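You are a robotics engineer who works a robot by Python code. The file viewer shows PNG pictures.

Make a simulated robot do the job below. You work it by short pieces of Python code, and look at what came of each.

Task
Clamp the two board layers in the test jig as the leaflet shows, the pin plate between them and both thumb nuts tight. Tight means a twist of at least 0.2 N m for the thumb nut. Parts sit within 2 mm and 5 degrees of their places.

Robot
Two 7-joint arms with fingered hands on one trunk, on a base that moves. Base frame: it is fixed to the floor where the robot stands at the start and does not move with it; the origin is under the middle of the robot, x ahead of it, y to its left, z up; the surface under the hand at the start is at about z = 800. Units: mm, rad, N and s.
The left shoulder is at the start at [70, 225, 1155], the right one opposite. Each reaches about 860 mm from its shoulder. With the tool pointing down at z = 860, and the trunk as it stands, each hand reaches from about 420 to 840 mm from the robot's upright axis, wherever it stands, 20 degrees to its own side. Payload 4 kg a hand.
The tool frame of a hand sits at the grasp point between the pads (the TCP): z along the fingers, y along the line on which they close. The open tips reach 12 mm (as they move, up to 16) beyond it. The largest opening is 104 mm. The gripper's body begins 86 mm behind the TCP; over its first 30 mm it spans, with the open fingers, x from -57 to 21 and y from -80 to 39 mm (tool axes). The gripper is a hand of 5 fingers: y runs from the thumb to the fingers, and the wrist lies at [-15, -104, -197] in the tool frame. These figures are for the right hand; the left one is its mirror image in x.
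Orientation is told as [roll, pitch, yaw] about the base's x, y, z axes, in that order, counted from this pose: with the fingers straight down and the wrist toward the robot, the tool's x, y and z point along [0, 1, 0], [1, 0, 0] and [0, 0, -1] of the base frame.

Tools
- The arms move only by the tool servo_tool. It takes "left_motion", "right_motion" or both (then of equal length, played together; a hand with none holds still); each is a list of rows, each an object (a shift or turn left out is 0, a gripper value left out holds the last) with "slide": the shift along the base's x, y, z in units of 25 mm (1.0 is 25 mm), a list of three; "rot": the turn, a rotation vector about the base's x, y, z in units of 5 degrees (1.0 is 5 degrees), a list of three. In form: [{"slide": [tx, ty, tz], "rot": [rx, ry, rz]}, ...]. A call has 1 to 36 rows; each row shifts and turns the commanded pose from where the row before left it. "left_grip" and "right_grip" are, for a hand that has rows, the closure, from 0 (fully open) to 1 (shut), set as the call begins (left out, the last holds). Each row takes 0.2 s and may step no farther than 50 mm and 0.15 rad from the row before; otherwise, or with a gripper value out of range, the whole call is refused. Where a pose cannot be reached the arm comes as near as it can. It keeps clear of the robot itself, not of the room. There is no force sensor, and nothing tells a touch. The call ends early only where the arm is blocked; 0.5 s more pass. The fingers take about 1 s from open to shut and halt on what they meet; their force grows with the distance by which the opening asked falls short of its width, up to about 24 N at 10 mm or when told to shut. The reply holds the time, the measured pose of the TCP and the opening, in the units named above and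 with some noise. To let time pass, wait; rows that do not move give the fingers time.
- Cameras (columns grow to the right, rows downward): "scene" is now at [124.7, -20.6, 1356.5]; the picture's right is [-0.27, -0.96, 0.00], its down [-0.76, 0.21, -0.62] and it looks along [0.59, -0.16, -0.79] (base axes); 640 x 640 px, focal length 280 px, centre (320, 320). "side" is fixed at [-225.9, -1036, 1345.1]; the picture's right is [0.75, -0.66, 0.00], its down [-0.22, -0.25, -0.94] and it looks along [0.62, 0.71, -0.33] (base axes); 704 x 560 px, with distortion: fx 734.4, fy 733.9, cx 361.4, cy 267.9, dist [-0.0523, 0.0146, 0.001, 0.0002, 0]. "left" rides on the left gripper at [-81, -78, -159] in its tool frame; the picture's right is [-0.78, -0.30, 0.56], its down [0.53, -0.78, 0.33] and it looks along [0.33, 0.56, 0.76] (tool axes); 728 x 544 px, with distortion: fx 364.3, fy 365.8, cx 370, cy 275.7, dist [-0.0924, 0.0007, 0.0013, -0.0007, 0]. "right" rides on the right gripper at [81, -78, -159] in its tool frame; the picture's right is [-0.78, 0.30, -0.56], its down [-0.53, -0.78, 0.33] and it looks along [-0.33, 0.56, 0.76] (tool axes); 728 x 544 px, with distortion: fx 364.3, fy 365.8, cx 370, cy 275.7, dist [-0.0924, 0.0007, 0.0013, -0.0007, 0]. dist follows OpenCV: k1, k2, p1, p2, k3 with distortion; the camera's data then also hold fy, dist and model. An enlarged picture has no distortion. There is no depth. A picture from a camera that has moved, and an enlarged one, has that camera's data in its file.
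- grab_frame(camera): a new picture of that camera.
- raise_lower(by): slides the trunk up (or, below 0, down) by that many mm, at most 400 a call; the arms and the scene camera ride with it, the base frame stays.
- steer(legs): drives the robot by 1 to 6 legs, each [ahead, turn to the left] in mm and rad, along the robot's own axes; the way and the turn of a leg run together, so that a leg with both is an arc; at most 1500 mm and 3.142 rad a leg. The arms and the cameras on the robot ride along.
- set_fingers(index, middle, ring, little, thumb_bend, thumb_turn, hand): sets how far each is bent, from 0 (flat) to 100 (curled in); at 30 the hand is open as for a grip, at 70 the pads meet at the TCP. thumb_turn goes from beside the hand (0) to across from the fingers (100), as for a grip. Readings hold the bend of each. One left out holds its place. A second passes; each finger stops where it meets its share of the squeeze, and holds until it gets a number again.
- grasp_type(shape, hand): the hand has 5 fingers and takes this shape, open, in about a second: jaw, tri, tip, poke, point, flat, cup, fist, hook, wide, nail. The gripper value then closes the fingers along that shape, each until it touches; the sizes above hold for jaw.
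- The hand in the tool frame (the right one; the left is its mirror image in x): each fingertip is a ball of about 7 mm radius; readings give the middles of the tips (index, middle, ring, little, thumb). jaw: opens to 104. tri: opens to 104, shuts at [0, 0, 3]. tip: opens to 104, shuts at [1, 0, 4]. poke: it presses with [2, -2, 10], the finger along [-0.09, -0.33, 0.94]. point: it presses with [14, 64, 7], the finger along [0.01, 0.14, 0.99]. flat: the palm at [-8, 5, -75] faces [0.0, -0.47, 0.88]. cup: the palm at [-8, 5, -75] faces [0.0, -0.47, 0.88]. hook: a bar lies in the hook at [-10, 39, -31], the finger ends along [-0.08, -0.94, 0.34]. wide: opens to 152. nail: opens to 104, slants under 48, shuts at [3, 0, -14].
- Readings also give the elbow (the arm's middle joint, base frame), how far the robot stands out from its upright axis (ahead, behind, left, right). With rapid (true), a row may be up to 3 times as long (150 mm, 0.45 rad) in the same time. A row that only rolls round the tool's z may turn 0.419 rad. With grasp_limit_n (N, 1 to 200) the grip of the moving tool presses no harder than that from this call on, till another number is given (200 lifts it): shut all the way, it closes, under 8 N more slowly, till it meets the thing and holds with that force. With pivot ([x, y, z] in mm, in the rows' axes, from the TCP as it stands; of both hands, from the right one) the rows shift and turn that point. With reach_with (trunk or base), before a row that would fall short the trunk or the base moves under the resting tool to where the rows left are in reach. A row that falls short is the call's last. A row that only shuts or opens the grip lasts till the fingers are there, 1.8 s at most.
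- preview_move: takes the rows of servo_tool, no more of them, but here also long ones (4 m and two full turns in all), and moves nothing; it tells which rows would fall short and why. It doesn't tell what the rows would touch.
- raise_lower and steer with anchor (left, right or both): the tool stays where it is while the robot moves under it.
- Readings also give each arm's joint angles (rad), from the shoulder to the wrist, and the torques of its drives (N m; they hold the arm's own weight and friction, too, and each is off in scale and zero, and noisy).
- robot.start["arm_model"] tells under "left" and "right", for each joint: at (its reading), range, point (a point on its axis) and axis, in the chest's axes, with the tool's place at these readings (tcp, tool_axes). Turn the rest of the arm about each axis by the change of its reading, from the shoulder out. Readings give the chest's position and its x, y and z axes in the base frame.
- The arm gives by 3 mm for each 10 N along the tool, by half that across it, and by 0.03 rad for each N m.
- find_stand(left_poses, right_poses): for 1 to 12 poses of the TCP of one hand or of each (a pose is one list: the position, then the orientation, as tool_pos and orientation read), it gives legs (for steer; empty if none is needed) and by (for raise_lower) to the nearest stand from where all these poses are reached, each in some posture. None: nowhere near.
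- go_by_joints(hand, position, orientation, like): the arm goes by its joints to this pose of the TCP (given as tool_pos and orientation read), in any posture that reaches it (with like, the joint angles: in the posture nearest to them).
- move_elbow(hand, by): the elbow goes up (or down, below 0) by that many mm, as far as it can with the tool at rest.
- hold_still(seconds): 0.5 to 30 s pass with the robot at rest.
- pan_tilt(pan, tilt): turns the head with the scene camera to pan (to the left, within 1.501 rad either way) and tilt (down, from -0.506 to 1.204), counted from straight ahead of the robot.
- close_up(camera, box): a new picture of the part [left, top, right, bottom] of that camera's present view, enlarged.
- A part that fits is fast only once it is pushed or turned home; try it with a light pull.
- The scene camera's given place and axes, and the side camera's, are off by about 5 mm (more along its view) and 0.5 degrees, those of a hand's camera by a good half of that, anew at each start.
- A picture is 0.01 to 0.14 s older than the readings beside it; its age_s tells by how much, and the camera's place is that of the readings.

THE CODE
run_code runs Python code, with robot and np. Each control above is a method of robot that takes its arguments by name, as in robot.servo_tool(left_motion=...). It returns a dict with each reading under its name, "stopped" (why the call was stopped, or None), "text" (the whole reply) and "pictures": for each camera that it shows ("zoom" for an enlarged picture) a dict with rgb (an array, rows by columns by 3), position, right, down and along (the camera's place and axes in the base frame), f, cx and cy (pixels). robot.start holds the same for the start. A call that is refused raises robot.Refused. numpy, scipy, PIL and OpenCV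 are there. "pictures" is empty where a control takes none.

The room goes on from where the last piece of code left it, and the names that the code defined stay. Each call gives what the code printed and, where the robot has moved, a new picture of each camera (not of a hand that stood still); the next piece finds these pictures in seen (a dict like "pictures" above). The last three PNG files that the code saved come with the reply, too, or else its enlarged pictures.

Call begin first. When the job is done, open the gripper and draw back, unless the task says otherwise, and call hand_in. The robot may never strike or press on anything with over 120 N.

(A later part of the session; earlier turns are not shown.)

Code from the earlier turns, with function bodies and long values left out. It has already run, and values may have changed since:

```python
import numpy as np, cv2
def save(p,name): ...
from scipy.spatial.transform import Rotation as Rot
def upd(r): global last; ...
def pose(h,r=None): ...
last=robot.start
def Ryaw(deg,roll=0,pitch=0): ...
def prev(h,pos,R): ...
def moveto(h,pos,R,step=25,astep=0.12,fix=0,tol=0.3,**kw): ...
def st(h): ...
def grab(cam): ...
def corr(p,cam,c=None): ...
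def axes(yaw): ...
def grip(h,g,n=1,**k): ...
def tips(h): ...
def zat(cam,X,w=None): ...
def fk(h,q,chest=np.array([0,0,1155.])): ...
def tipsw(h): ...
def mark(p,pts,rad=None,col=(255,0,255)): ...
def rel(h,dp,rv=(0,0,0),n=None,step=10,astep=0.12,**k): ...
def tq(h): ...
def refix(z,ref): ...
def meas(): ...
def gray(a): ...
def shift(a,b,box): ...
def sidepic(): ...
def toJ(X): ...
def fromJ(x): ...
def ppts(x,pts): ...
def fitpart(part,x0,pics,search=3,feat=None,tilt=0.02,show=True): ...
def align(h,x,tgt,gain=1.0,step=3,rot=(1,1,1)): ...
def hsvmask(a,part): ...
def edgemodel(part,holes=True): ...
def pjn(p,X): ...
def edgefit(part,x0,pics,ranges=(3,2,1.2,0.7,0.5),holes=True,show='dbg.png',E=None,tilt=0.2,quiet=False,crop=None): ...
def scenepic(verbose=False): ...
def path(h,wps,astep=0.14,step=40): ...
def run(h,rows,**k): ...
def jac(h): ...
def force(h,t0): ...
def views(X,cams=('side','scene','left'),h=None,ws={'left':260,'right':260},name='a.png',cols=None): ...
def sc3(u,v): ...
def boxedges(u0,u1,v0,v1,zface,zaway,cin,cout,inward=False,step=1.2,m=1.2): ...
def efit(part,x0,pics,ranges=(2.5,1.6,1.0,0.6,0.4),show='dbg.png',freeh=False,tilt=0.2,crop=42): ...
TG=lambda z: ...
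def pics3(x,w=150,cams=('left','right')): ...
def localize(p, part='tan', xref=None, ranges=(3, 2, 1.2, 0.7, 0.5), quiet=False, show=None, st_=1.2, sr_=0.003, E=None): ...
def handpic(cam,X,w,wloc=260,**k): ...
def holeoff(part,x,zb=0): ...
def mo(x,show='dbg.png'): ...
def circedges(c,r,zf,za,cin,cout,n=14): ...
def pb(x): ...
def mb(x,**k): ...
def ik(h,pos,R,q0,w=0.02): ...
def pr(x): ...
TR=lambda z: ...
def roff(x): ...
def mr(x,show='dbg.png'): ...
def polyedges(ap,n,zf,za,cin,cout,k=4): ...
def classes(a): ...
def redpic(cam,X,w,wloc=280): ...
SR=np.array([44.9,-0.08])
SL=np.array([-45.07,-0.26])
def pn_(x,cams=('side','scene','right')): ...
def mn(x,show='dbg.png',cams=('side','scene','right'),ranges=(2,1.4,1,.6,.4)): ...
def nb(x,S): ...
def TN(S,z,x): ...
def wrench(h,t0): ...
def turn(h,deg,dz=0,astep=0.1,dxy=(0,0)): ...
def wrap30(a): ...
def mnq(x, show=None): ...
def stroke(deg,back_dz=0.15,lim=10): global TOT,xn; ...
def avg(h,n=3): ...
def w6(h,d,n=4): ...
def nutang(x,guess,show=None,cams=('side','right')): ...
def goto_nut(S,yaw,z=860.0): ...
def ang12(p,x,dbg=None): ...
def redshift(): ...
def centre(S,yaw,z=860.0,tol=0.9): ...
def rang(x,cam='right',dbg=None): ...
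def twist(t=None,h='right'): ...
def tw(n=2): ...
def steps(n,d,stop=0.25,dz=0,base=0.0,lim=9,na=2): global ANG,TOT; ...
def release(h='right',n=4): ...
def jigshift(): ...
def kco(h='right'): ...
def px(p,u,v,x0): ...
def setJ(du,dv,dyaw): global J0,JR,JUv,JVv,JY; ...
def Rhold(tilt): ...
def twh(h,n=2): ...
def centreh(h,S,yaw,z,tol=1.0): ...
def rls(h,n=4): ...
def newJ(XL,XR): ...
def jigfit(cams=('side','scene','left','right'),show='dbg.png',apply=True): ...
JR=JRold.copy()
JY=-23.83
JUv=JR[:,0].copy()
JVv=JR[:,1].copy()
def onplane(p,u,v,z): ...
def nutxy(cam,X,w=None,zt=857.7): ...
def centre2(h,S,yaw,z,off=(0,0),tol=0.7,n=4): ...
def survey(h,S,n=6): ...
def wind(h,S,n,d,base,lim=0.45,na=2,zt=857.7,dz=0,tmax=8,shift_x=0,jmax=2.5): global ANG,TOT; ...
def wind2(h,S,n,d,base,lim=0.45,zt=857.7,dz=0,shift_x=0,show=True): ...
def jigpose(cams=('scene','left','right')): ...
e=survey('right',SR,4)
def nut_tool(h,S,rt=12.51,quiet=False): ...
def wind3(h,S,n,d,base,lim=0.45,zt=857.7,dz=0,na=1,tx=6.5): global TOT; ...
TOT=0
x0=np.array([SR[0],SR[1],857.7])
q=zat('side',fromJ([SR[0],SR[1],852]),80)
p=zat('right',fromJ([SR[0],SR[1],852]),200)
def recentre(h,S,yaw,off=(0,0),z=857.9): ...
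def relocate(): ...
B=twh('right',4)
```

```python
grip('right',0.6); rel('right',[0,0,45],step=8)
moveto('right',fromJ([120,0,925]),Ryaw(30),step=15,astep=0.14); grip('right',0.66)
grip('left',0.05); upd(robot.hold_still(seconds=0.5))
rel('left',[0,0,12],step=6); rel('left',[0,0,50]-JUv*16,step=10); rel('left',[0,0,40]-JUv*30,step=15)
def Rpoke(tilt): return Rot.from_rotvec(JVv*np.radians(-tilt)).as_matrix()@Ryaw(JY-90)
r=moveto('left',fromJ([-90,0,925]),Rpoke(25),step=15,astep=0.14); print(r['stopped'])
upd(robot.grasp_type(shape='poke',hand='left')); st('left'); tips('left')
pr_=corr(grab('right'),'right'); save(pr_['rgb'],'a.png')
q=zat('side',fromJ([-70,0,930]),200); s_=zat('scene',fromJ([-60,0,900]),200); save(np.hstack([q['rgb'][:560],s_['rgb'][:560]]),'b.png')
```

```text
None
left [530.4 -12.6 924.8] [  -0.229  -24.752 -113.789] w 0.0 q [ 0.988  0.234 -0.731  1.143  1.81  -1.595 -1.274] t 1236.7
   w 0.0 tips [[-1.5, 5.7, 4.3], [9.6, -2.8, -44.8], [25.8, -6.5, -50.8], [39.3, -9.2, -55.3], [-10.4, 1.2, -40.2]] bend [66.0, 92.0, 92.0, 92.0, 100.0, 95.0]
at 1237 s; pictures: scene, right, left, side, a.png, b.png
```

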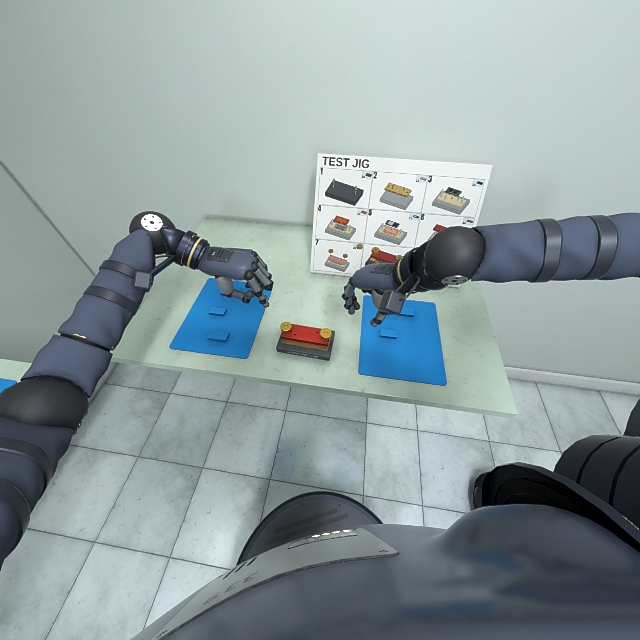

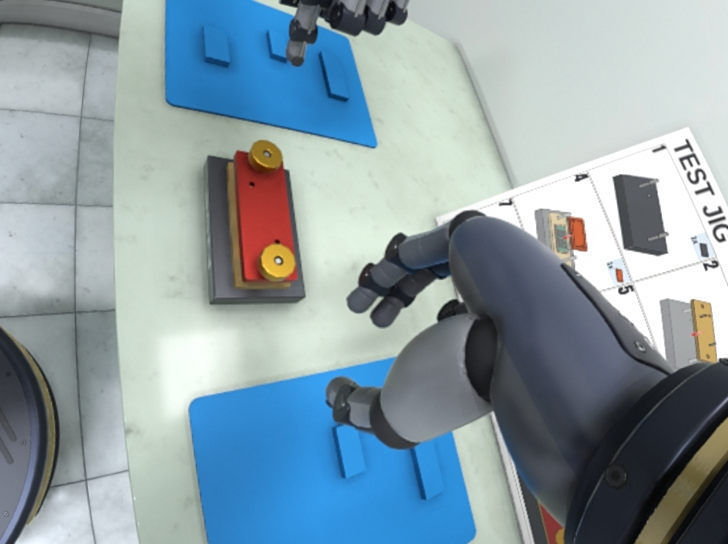

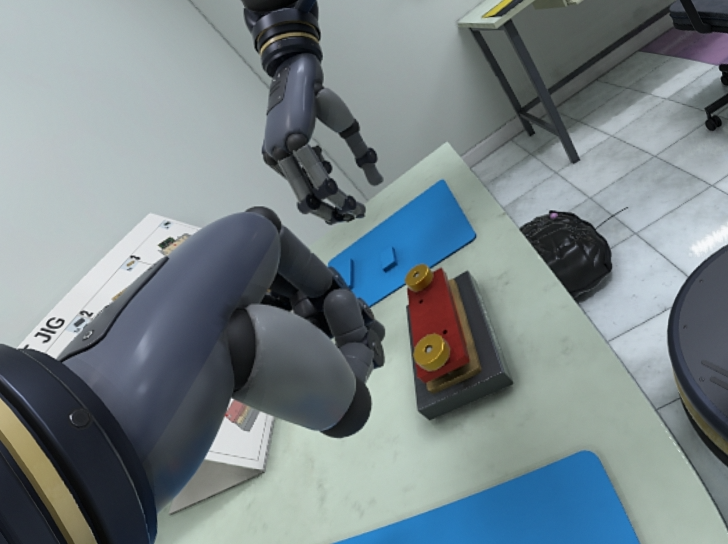

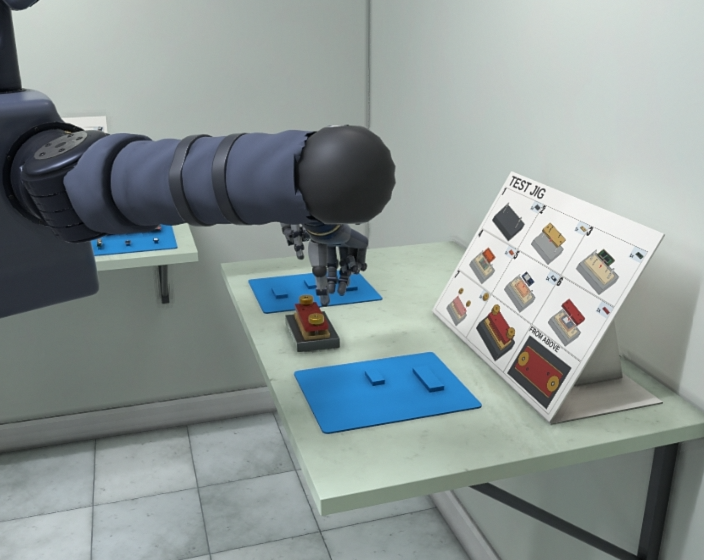

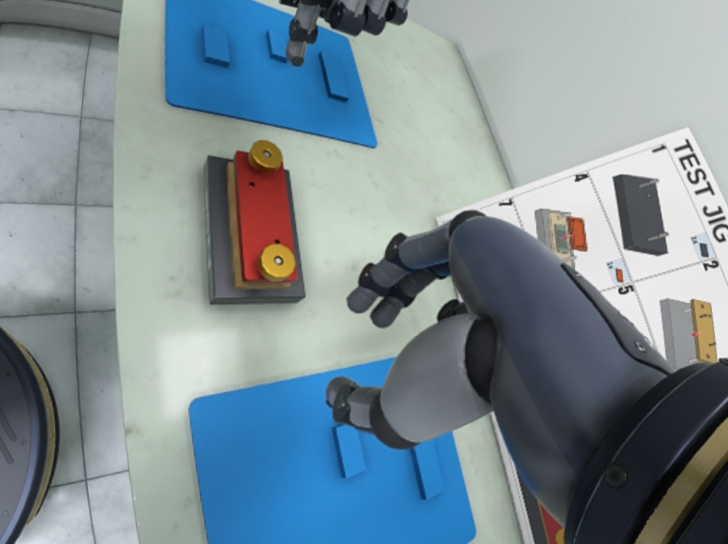

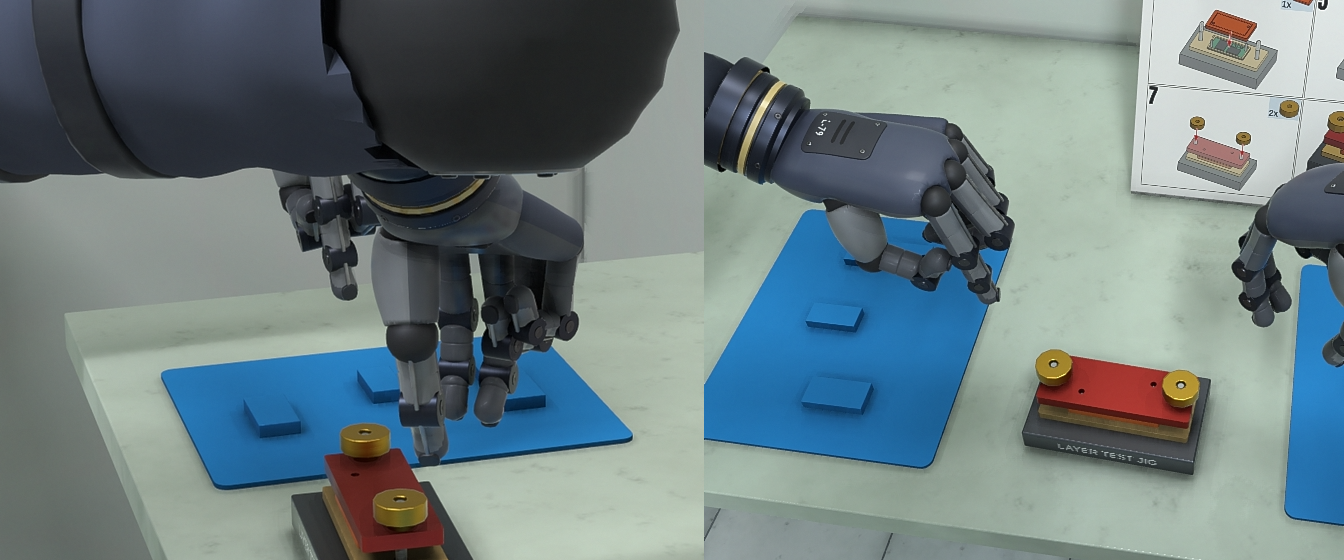

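```python
XL=onplane(pr_,266,154,857.3); XR=onplane(pr_,278,260.5,857.3); newJ(XL,XR); jigpose(('scene','right','left')); x=jigfit(cams=('side','scene'),apply=True)
def Rpoke(psi,tilt):
    R0=Ryaw(JY+psi); return Rot.from_rotvec(R0[:,0]*np.radians(-tilt)).as_matrix()@R0
RP=Rpoke(-55,22); print((RP[:,2]@JR).round(2),(RP[:,1]@JR).round(2))
tipT=np.array([-1.5,5.7,4.3])
def pokepos(u,v,z): return fromJ([u,v,z])-RP@tipT
print(prev('left',pokepos(-16,-1,851),RP)[:300])
r=moveto('left',pokepos(-16,-1,890),RP,step=15); print(r['stopped'])
r=moveto('left',pokepos(-16,-1,862),RP,step=8); st('left'); print([toJ(t).round(1) for t in tipsw('left')])
ps=views(fromJ([-30,0,865]),cams=('side','scene','right'),h='left',ws={'side':130,'scene':130,'right':260})
```

```text
J [488.202 -93.706   0.   ] -26.382756212060187 moved 9.569383227178252 -2.5527562120601885
   scene [510.2 -53.2] 0.81 [ 469.7 -133.7] 0.81
   right [509.1 -53.7] 0.79 [ 468.8 -134. ] 0.73
   left [509.1 -52.8] 0.71 [ 468.9 -132.8] 0.77
J [488.714 -93.178   0.   ] -26.795492361399575 moved 9.30248769752393 -2.9654923613995763
red [  0.41    0.565 843.712] [-0.213 -0.012  0.062]
J [489.274 -93.231   0.   ] -27.0 moved [-7.9  3.9  0. ] -3.17
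[ 0.31  0.21 -0.93] [0.76 0.53 0.37]
every row is in reach
left fingertips at the last pose, as now bent (base frame): [[495.0, -78.0, 851.0], [501.0, -50.0, 894.0], [516.0, -42.0, 898.0], [529.0, -36.0, 902.0], [483.0, -58.0, 891.0]]
None
left [495.9 -72.3 864.9] [  0.172 -22.059 -82.219] w 0.0 q [ 0.709  0.34  -0.843  1.667  1.321 -1.007 -0.635] t 1239.6
[array([-19.3,  -5.1, 862.1]), array([-44.5,  -8.1, 907. ]), array([-57.4,   2.1, 913.3]), array([-67.4,   8.9, 919.5]), array([-32.2, -19.4, 902.2])]
at 1240 s; pictures: scene, left, side, dbg.png, a.png
```

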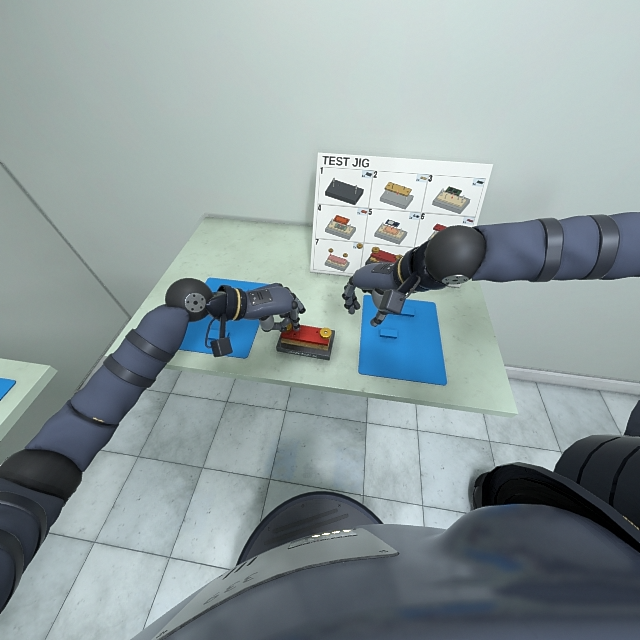

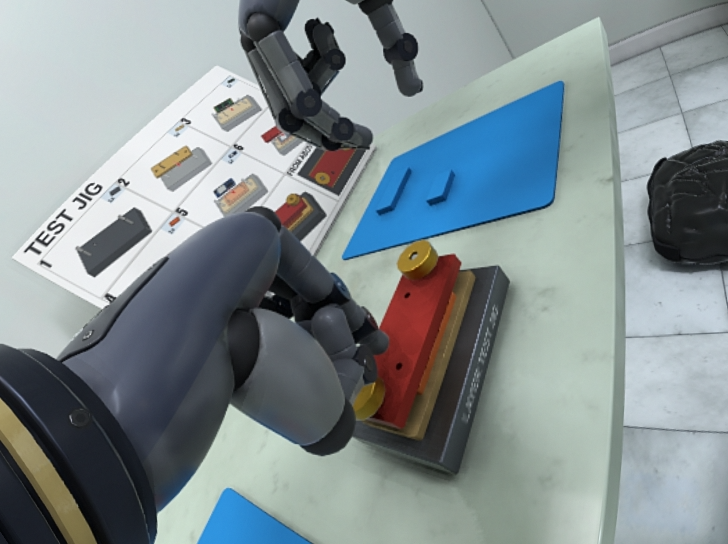

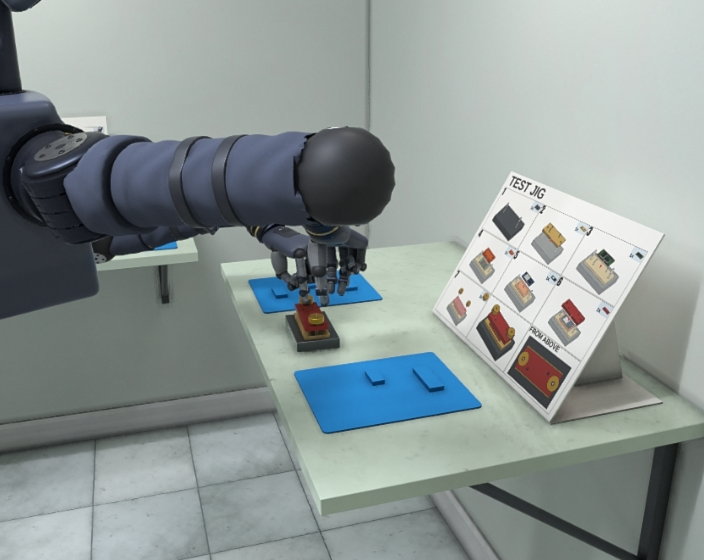

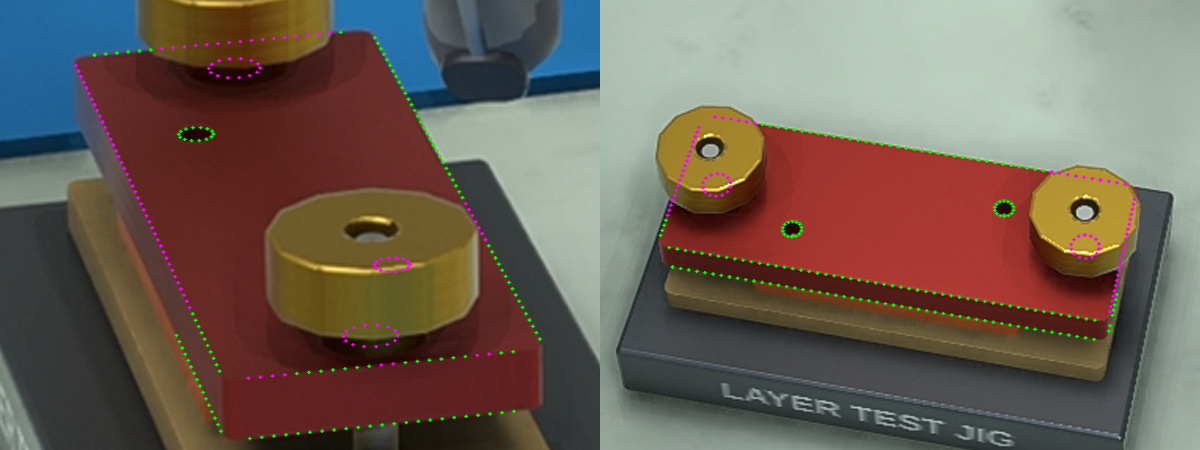

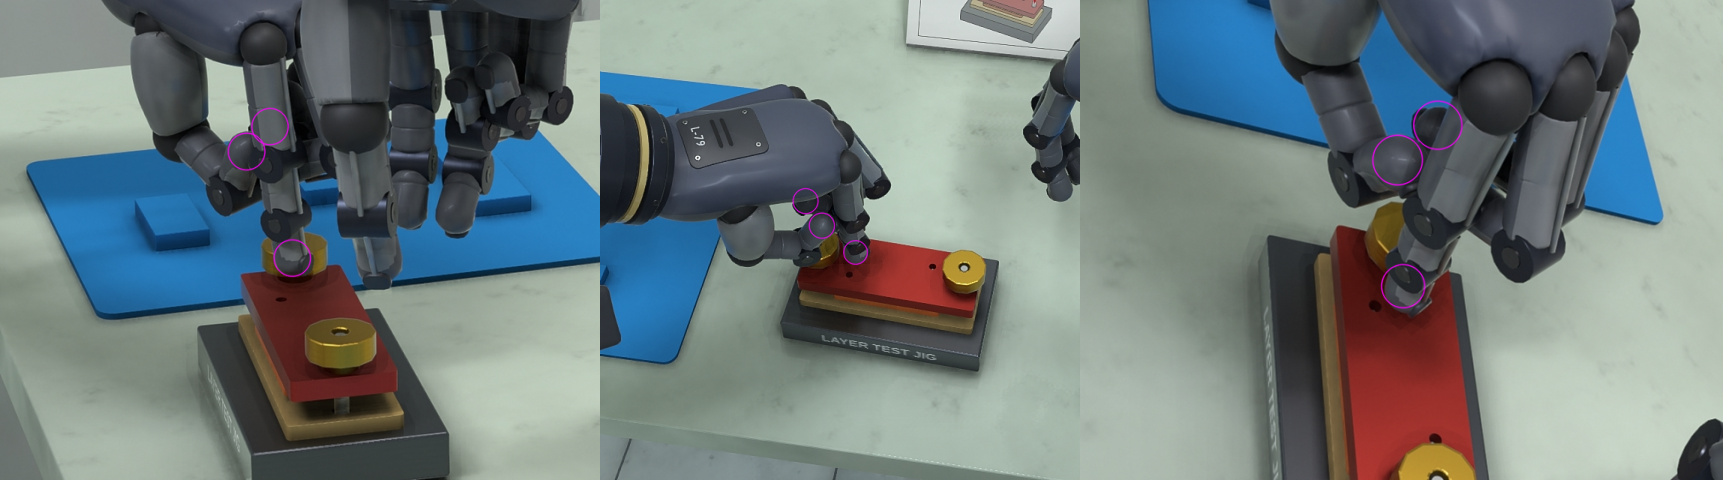

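```python
tp=toJ(tipsw('left')[0]); rel('left',JR@np.array([-14-tp[0],0-tp[1],853.5-tp[2]]),step=4)
T0L=avg('left',3)[0].mean(0); print(toJ(tipsw('left')[0]))
SREF3=sidepic()
for i in range(12):
    r=rel('left',[0,0,-2],n=1); F=force('left',T0L)
    print(i,r['stopped'],'z',last['left_tool_pos'][2],'tip',toJ(tipsw('left')[0]).round(1),np.array(last['left_fingertips'][0]),'F',(F@JR).round(1))
    if F[2]>30 or r['stopped'] or np.linalg.norm(F[:2])>12: break
ps=views(fromJ([-15,0,855]),cams=('side','scene','right'),h='left',ws={'side':110,'scene':110,'right':220})
```

```text
[-15.251  -1.47  851.412]
0 None z 854.5 tip [-15.1  -0.7 851.7] [-2.6  0.   3. ] F [-1.1 -0.7  0.7]
1 None z 852.4 tip [-13.8  -0.3 849.6] [-2.6  0.   3. ] F [-0.7 -0.1  2.3]
2 None z 852.2 tip [-14.   -0.2 849.4] [-2.6  0.   3. ] F [-1.5 -0.7  5.6]
3 None z 852.1 tip [-14.3  -0.3 849.3] [-2.6  0.   3. ] F [-1.9 -0.9  7.7]
4 None z 852.1 tip [-15.6  -1.4 849.3] [-2.6  0.   3. ] F [-2.  -1.1 10.6]
5 None z 852.0 tip [-16.9  -0.9 849.5] [-1.5 -0.6  2.4] F [-2.9 -0.5 14.5]
6 None z 851.9 tip [-17.1  -0.9 849.4] [-1.5 -0.6  2.4] F [-4.  -1.9 15.4]
7 None z 850.9 tip [-16.6  -0.1 848.4] [-1.5 -0.6  2.4] F [-5.2 -2.2 19.8]
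8 None z 850.7 tip [-17.    0.2 848.2] [-1.5 -0.6  2.4] F [-6.3 -2.  22.8]
9 None z 850.5 tip [-15.6   0.1 847. ] [-1.7  0.1  3.8] F [-6.6 -2.6 25.6]
10 None z 850.4 tip [-15.9   0.7 846.9] [-1.7  0.1  3.8] F [-7.1 -3.3 28.8]
11 None z 850.4 tip [-16.2   0.9 846.9] [-1.7  0.1  3.8] F [-7.5 -3.6 30.4]
at 1248 s; pictures: scene, left, side, a.png
```

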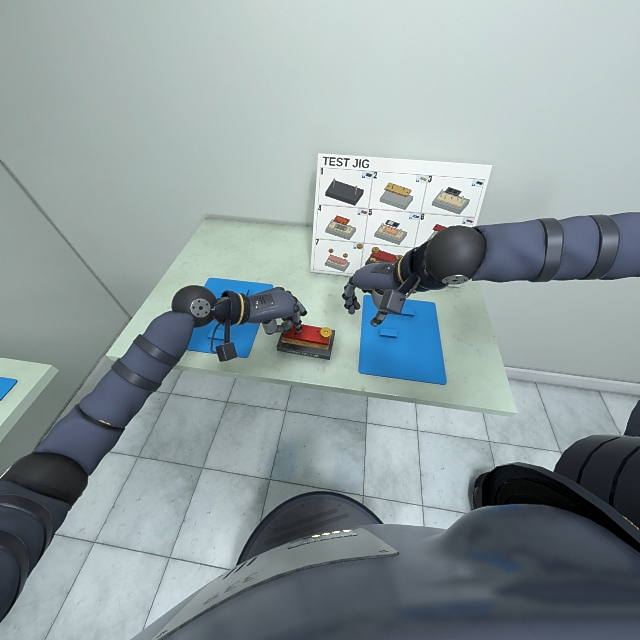

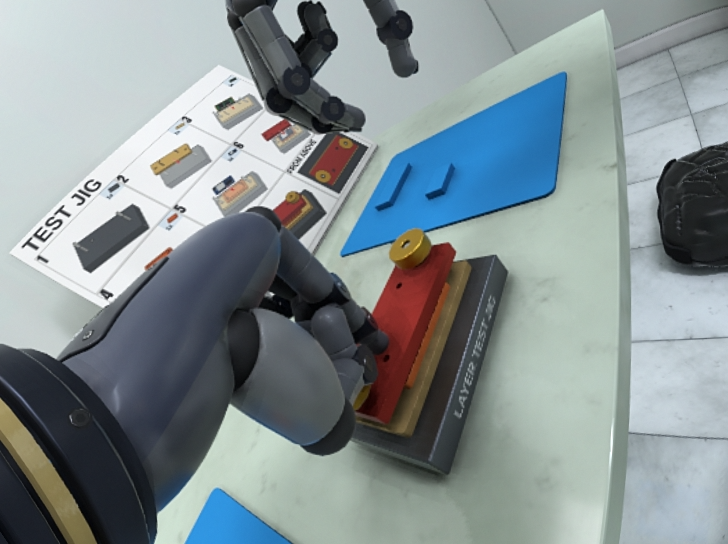

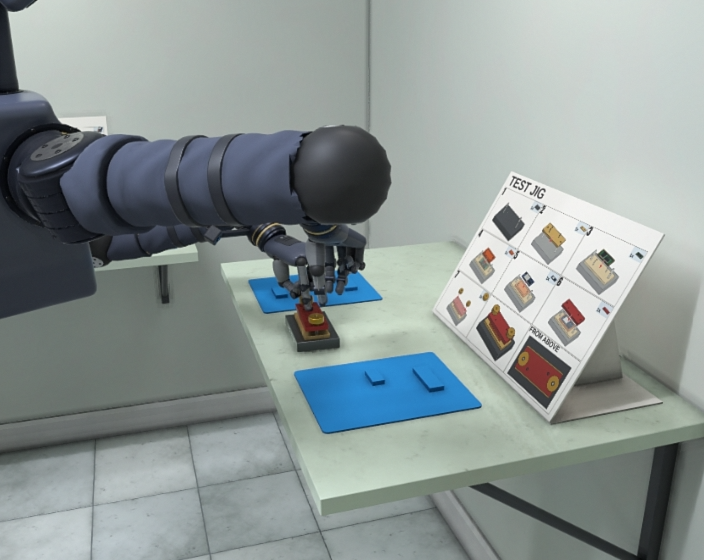

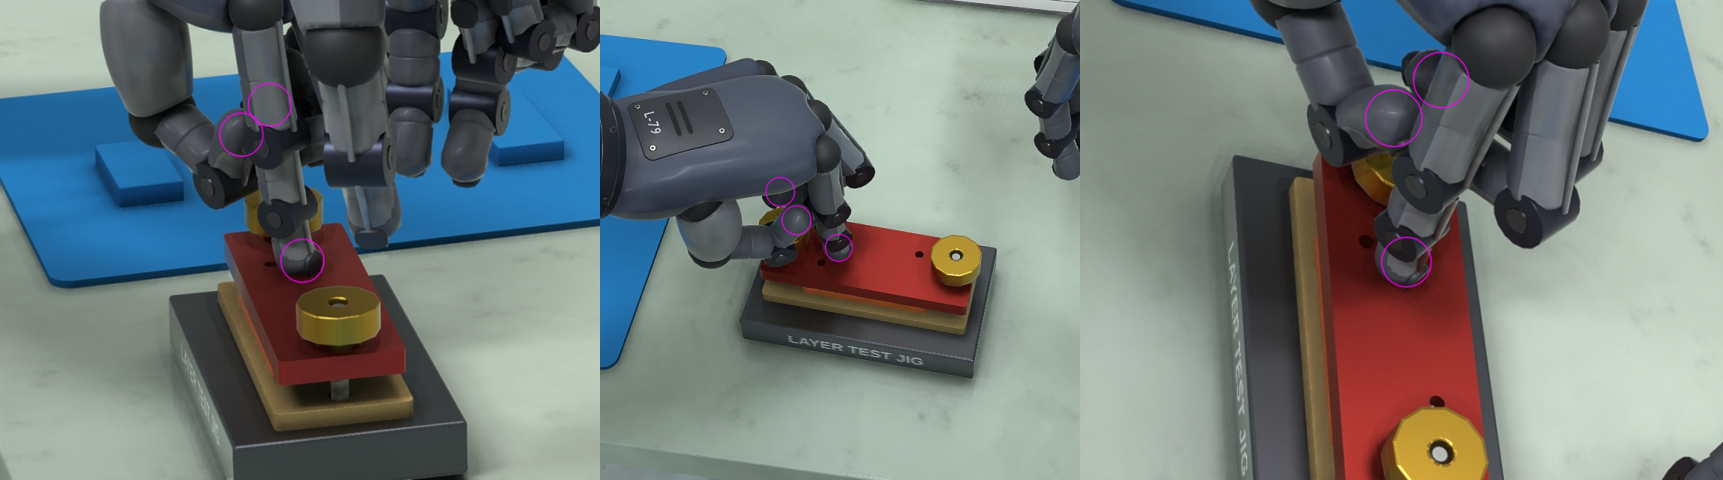

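```python
for i in range(3):
    F=(force('left',T0L)+0)
    if np.linalg.norm(F[:2])<1.5: break
    rel('left',np.r_[F[:2]/3.5,-1.0],n=1); upd(robot.hold_still(seconds=0.5)); print((force('left',T0L)@JR).round(1),toJ(tipsw('left')[0]).round(1))
z=sidepic(); print('jig',shift(SREF3['rgb'],z['rgb'],(430,445,520,520)),'red',shift(SREF3['rgb'],z['rgb'],(290,365,450,415)))
cR=fromJ([SR[0],SR[1],858.0])
r=moveto('right',fromJ([100,0,905]),Ryaw(-14),step=15,astep=0.14); print(r['stopped'])
print(prev('right',cR+[0,0,30],Ryaw(-14))[:200])
r=moveto('right',cR+[0,0,30],Ryaw(-14),step=10); print(r['stopped']); st('right'); print((force('left',T0L)@JR).round(1))
ps=views(fromJ([10,0,920]),cams=('side','scene','left'),h='right',ws={'side':260,'scene':260,'left':600})
```

```text
[-6.  -2.4 32.9] [-19.4  -0.5 846.1]
[-5.1 -2.6 34.7] [-20.   -1.5 848.1]
[-7.1 -2.5 36.5] [-21.2  -3.1 847.8]
jig (array([0.104, 0.04 ]), np.float32(0.99947613)) red (array([ 0.199, -0.117]), np.float32(0.9938045))
None
every row is in reach
right fingertips at the last pose, as now bent (base frame): [[495.0, -131.0, 884.0], [491.0, -148.0, 884.0], [456.0, -155.0, 943.0], [452.0, -167.0, 949.0], [445.0, -127.0, 885.
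None
right [ 469.7 -131.6  886.8] [ -0.115   0.172 -14.209] w 36.0 q [ 1.721  0.661 -2.     2.211  0.834 -1.426  1.948] t 1259.1
[-2.6  2.2 33.3]
at 1260 s; pictures: scene, right, left, side, a.png
```

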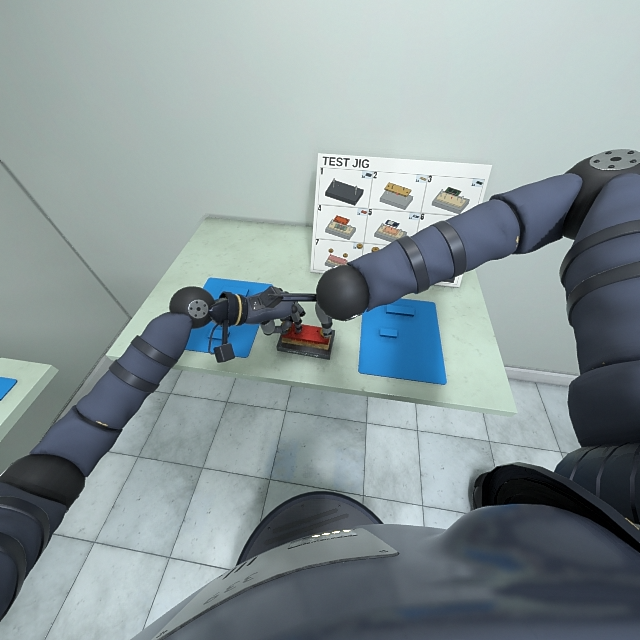

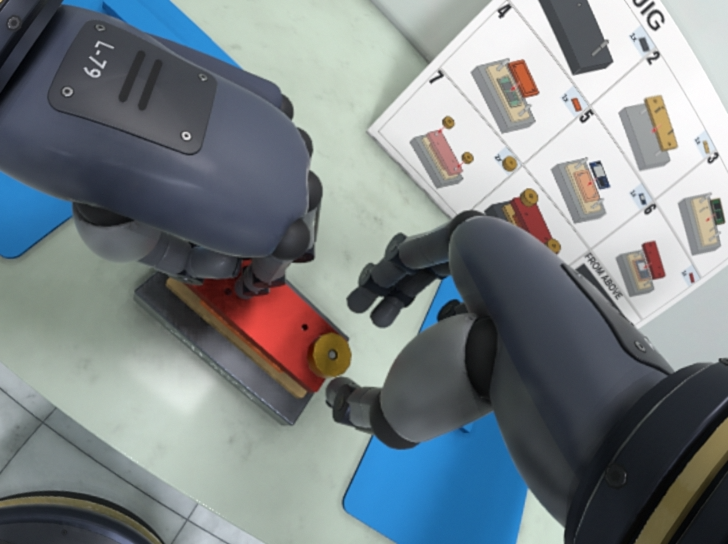

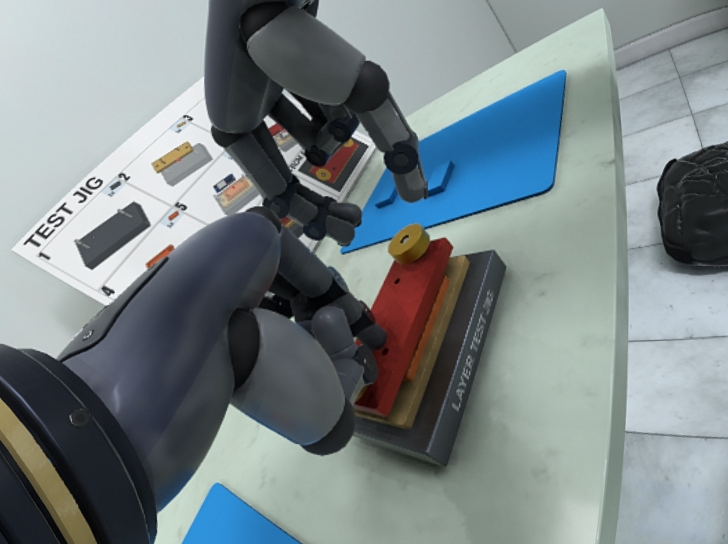

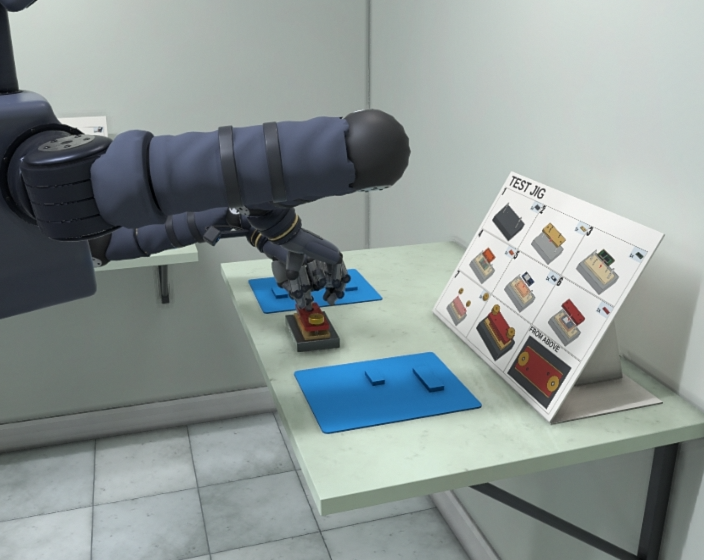

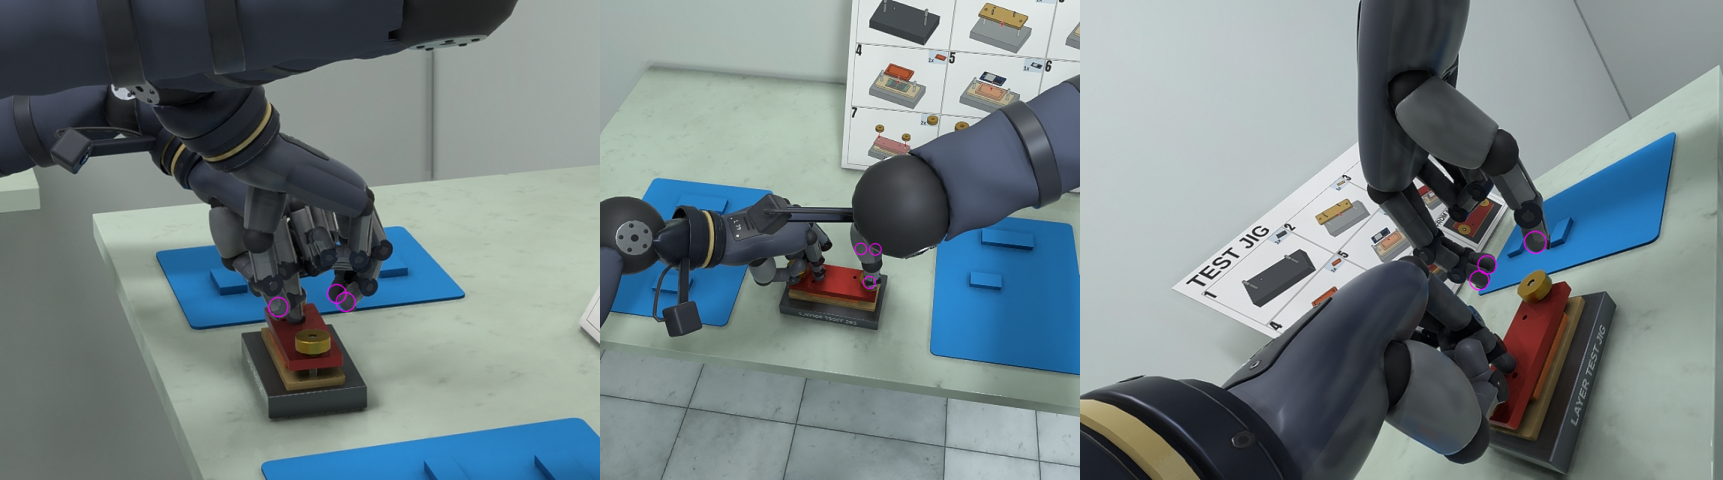

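```python
r=moveto('right',cR+[0,0,0.3],Ryaw(-14),step=8); print(r['stopped']); st('right')
nut_tool('right',SR); print(twh('right',3))
for d in (-15,-15,-12):
    r=turn('right',d,astep=0.14); print(r['stopped'],round(twh('right',3),3),kco('right'),(force('left',T0L)@JR).round(1)); nut_tool('right',SR)
ps=views(fromJ([10,0,900]),cams=('side','scene','left'),h='right',ws={'side':260,'scene':260,'left':600})
```

```text
STOPPED stopped in row 4 (left hand): the arm was blocked; the commanded pose is now the measured one
stopped in row 4 (left hand): the arm was blocked; the commanded pose is now the measured one
right [ 471.5 -135.1  859. ] [ -0.115   0.286 -14.209] w 36.0 q [ 1.658  0.654 -2.028  2.187  0.757 -1.407  1.97 ] t 1264.3
   nut in tool [-0.1 -1.5  1.3] by size [ 0.1 -1.6  1. ] sc 0.57 r 12.53 yaw -14.2
0.08696723572002223
None 0.071 [ 0.164 -0.103  1.117] [-0.3 -0.4  8.3]
   nut in tool [-0.9 -0.5  2.3] by size [-1.1 -0.3  2.8] sc 0.63 r 12.47 yaw -29.0
None 0.048 [ 0.184 -0.067  1.145] [-0.3 -0.4  7.7]
   nut in tool [ 1.1 -0.6  1.8] by size [-0.2  0.7  4.4] sc 0.72 r 12.31 yaw -44.2
None 0.066 [ 0.196 -0.04   1.165] [-0.5 -1.3  7.8]
   nut in tool [-0.4  0.6  1.9] by size [-0.4  0.6  1.9] sc 0.64 r 12.51 yaw -56.1
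at 1277 s; pictures: scene, right, side, a.png
```

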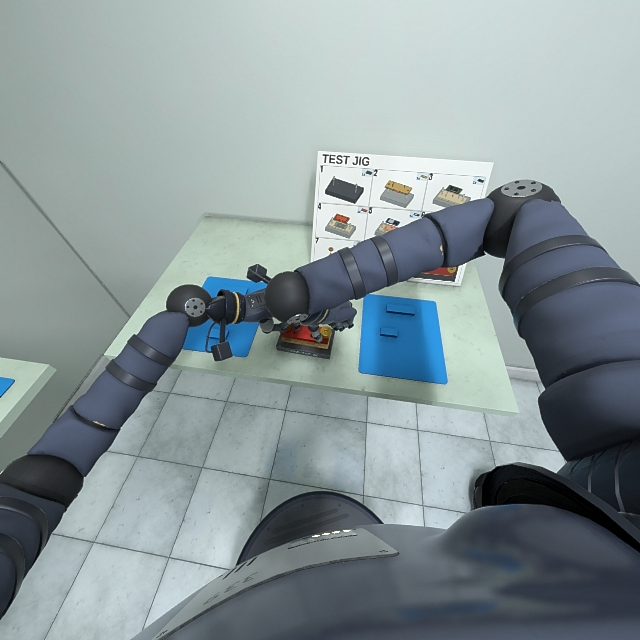

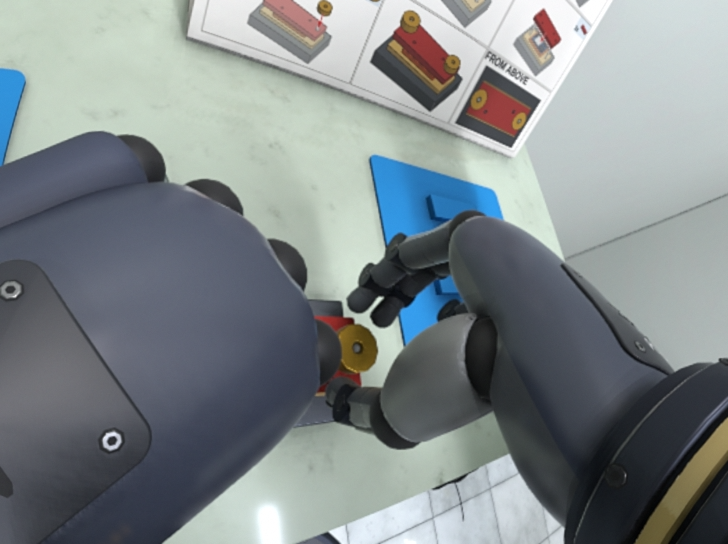

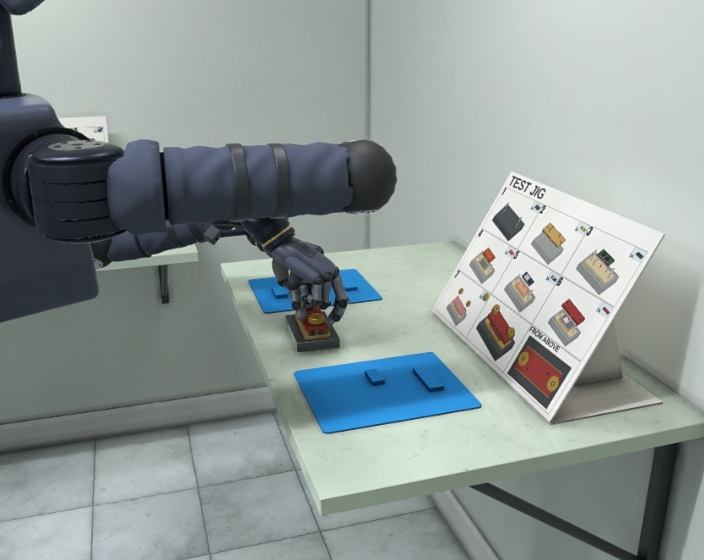

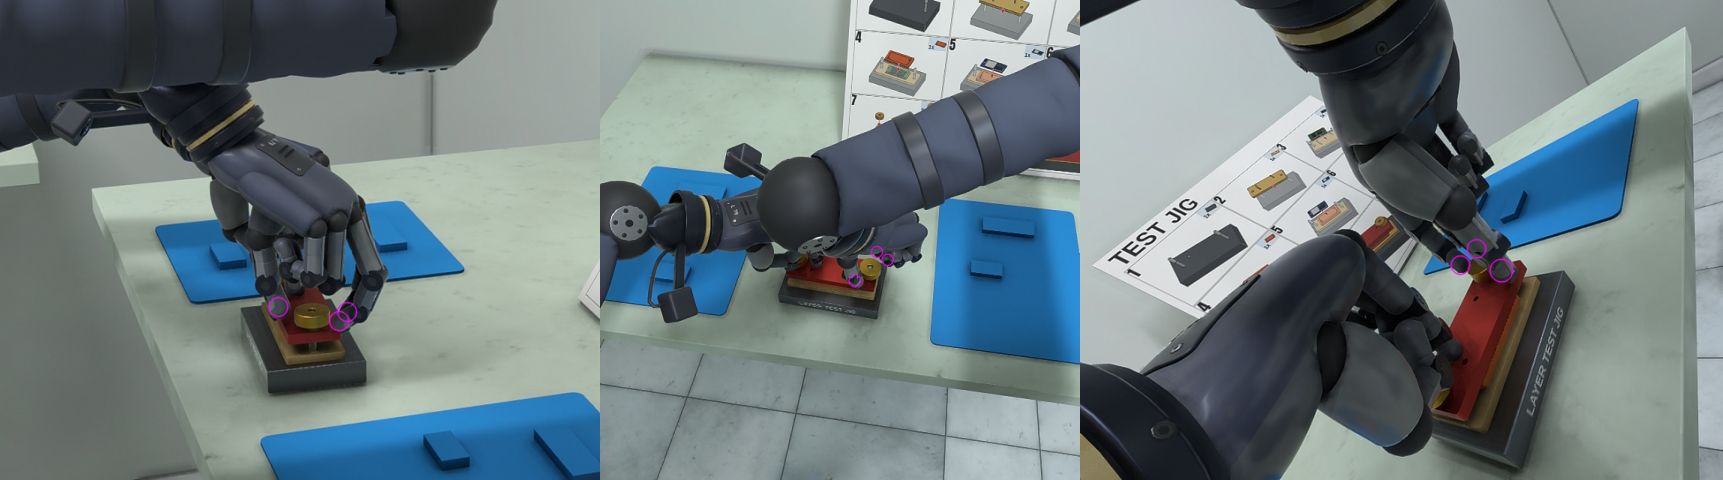

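```python
print(toJ(tipsw('left')[0]))
for i in range(6):
    r=rel('left',[0,0,-2.5],n=1); F=force('left',T0L); print(r['stopped'],(F@JR).round(1),toJ(tipsw('left')[0]).round(1))
    if F[2]>22 or r['stopped']: break
turn('right',44,-1.5,astep=0.14)
X=recentre('right',SR,-12,off=(-0.5,0))
SREF3=sidepic()
def jsh():
    z=sidepic(); return np.r_[shift(SREF3['rgb'],z['rgb'],(430,450,520,525))[0],shift(SREF3['rgb'],z['rgb'],(235,470,290,540))[0]].round(1)
def rang2(h,S):
    X,a,s,r0=nutxy(h,fromJ([S[0],S[1],857.7]),121); p,R=pose(h); return a,(R.T@(X-p)),s
def wind4(h,S,n,d,base,lim=0.45,dz=0,na=1,tx=6.5,keep=None):
    A,o,sc=rang2(h,S); T0=avg(h,2)[0].mean(0); out=[]; sx=0
    print(f'  start nut {A:.1f} at {o.round(1)} twist {twist(T0,h)-base:.3f} w {last[h+"_width"]} tips',np.array(last[h+'_fingertips'])[[0,1,4]].round(1).tolist())
    for i in range(n):
        p,R=pose(h)
        if keep is not None and sc>0.42: sx=np.clip(0.6*(o[0]-keep),-1.5,1.5)
        r=turn(h,-d,dz,astep=0.145,dxy=R[:2,0]*sx); Ts=[tq(h)]+list(avg(h,na)[0]) if na else [tq(h)]
        ts=[twist(T,h)-base for T in Ts]; t=np.mean(ts); T=np.mean(Ts,0); p,R=pose(h)
        F=np.linalg.lstsq(jac(h)[:3].T[4:6]@R[:,:2],T[4:6]-TB[4:6],rcond=None)[0]
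        A,o,sc=rang2(h,S)
        tp=np.array(last[h+'_fingertips'])[[0,1,4]]; out.append(t)
        print(f'  yaw {np.degrees(last[h+"_orientation"][2]):6.1f} z {last[h+"_tool_pos"][2]} nut {A:5.1f} at {o[:2].round(1)} {sc:.2f} twist {np.round(ts,2)} F {F.round(1)} w {last[h+"_width"]} tips {tp.round(1).tolist()} jig {jsh()}')
        if r['stopped'] or t>lim or last[h+'_width']<11 or abs(tp[2][0])>tx or tp[:2,1].min()<9 or tp[2][1]>-12.5 or last[h+'_tool_pos'][2]>860.6: break
    return out
TB=avg('right',3)[0].mean(0); print('base',twist(TB),rang2('right',SR))
grip('right',1.0,grasp_limit_n=200)
o=wind4('right',SR,7,6.5,0.07)
rls('right',3); print(rang2('right',SR),jsh(),(force('left',T0L)@JR).round(1))
```

```text
[-21.495  -1.506 849.354]
None [-1.  -0.2 12. ] [-21.8  -1.2 849.4]
None [-2.  -1.  13.2] [-22.2  -1.1 847.9]
None [-2.4 -2.  17.4] [-22.5  -1.1 847.8]
None [-4.1 -1.2 21.4] [-22.7  -2.  847.8]
None [-4.4 -1.4 22.9] [-23.4  -0.8 848.3]
   nut in tool [2.3 0.4 0.7] by size [2.4 0.3 0.6] sc 0.67 r 12.52 yaw -12.0
   nut in tool [-3.5 -0.3  1.5] by size [-3.4 -0.4  1.2] sc 0.61 r 12.53 yaw -12.0
   nut in tool [ 1.3  0.4 -0. ] by size [ 1.6  0.1 -0.6] sc 0.66 r 12.56 yaw -12.0
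   nut in tool [-0.   0.4  0.4] by size [ 0.2  0.1 -0.1] sc 0.59 r 12.55 yaw -12.0
base 0.0805651440307308 (np.float64(-4.914734746582352), array([ 0.094, -0.957,  0.004]), np.float64(0.8661495892316443))
  start nut 8.8 at [-1.3 -2.9  0.9] twist -0.025 w 0.0 tips [[4.5, -10.0, -3.2], [-9.4, -5.7, -3.1], [-2.0, 19.5, -10.3]]
  yaw  -18.4 z 862.3 nut  -5.7 at [0.7 0. ] 0.47 twist [-0.05 -0.06] F [ 1.5 -5.2] w 0.0 tips [[4.3, -9.1, -3.4], [-10.7, -6.9, -2.8], [-2.0, 19.5, -10.3]] jig [-0.   0.1  0.3  0.1]
  twist held 0.042 open 0.063 diff -0.021
(np.float64(8.665863212911946), array([-1.073, -0.2  , -0.598]), np.float64(0.5938216990621867)) [0.1 0.2 0.4 0.1] [-2.9 -0.6 25.3]
at 1304 s; pictures: scene, right, side, 3911_zoom.png, 3920_zoom.png, 3921_zoom.png
```

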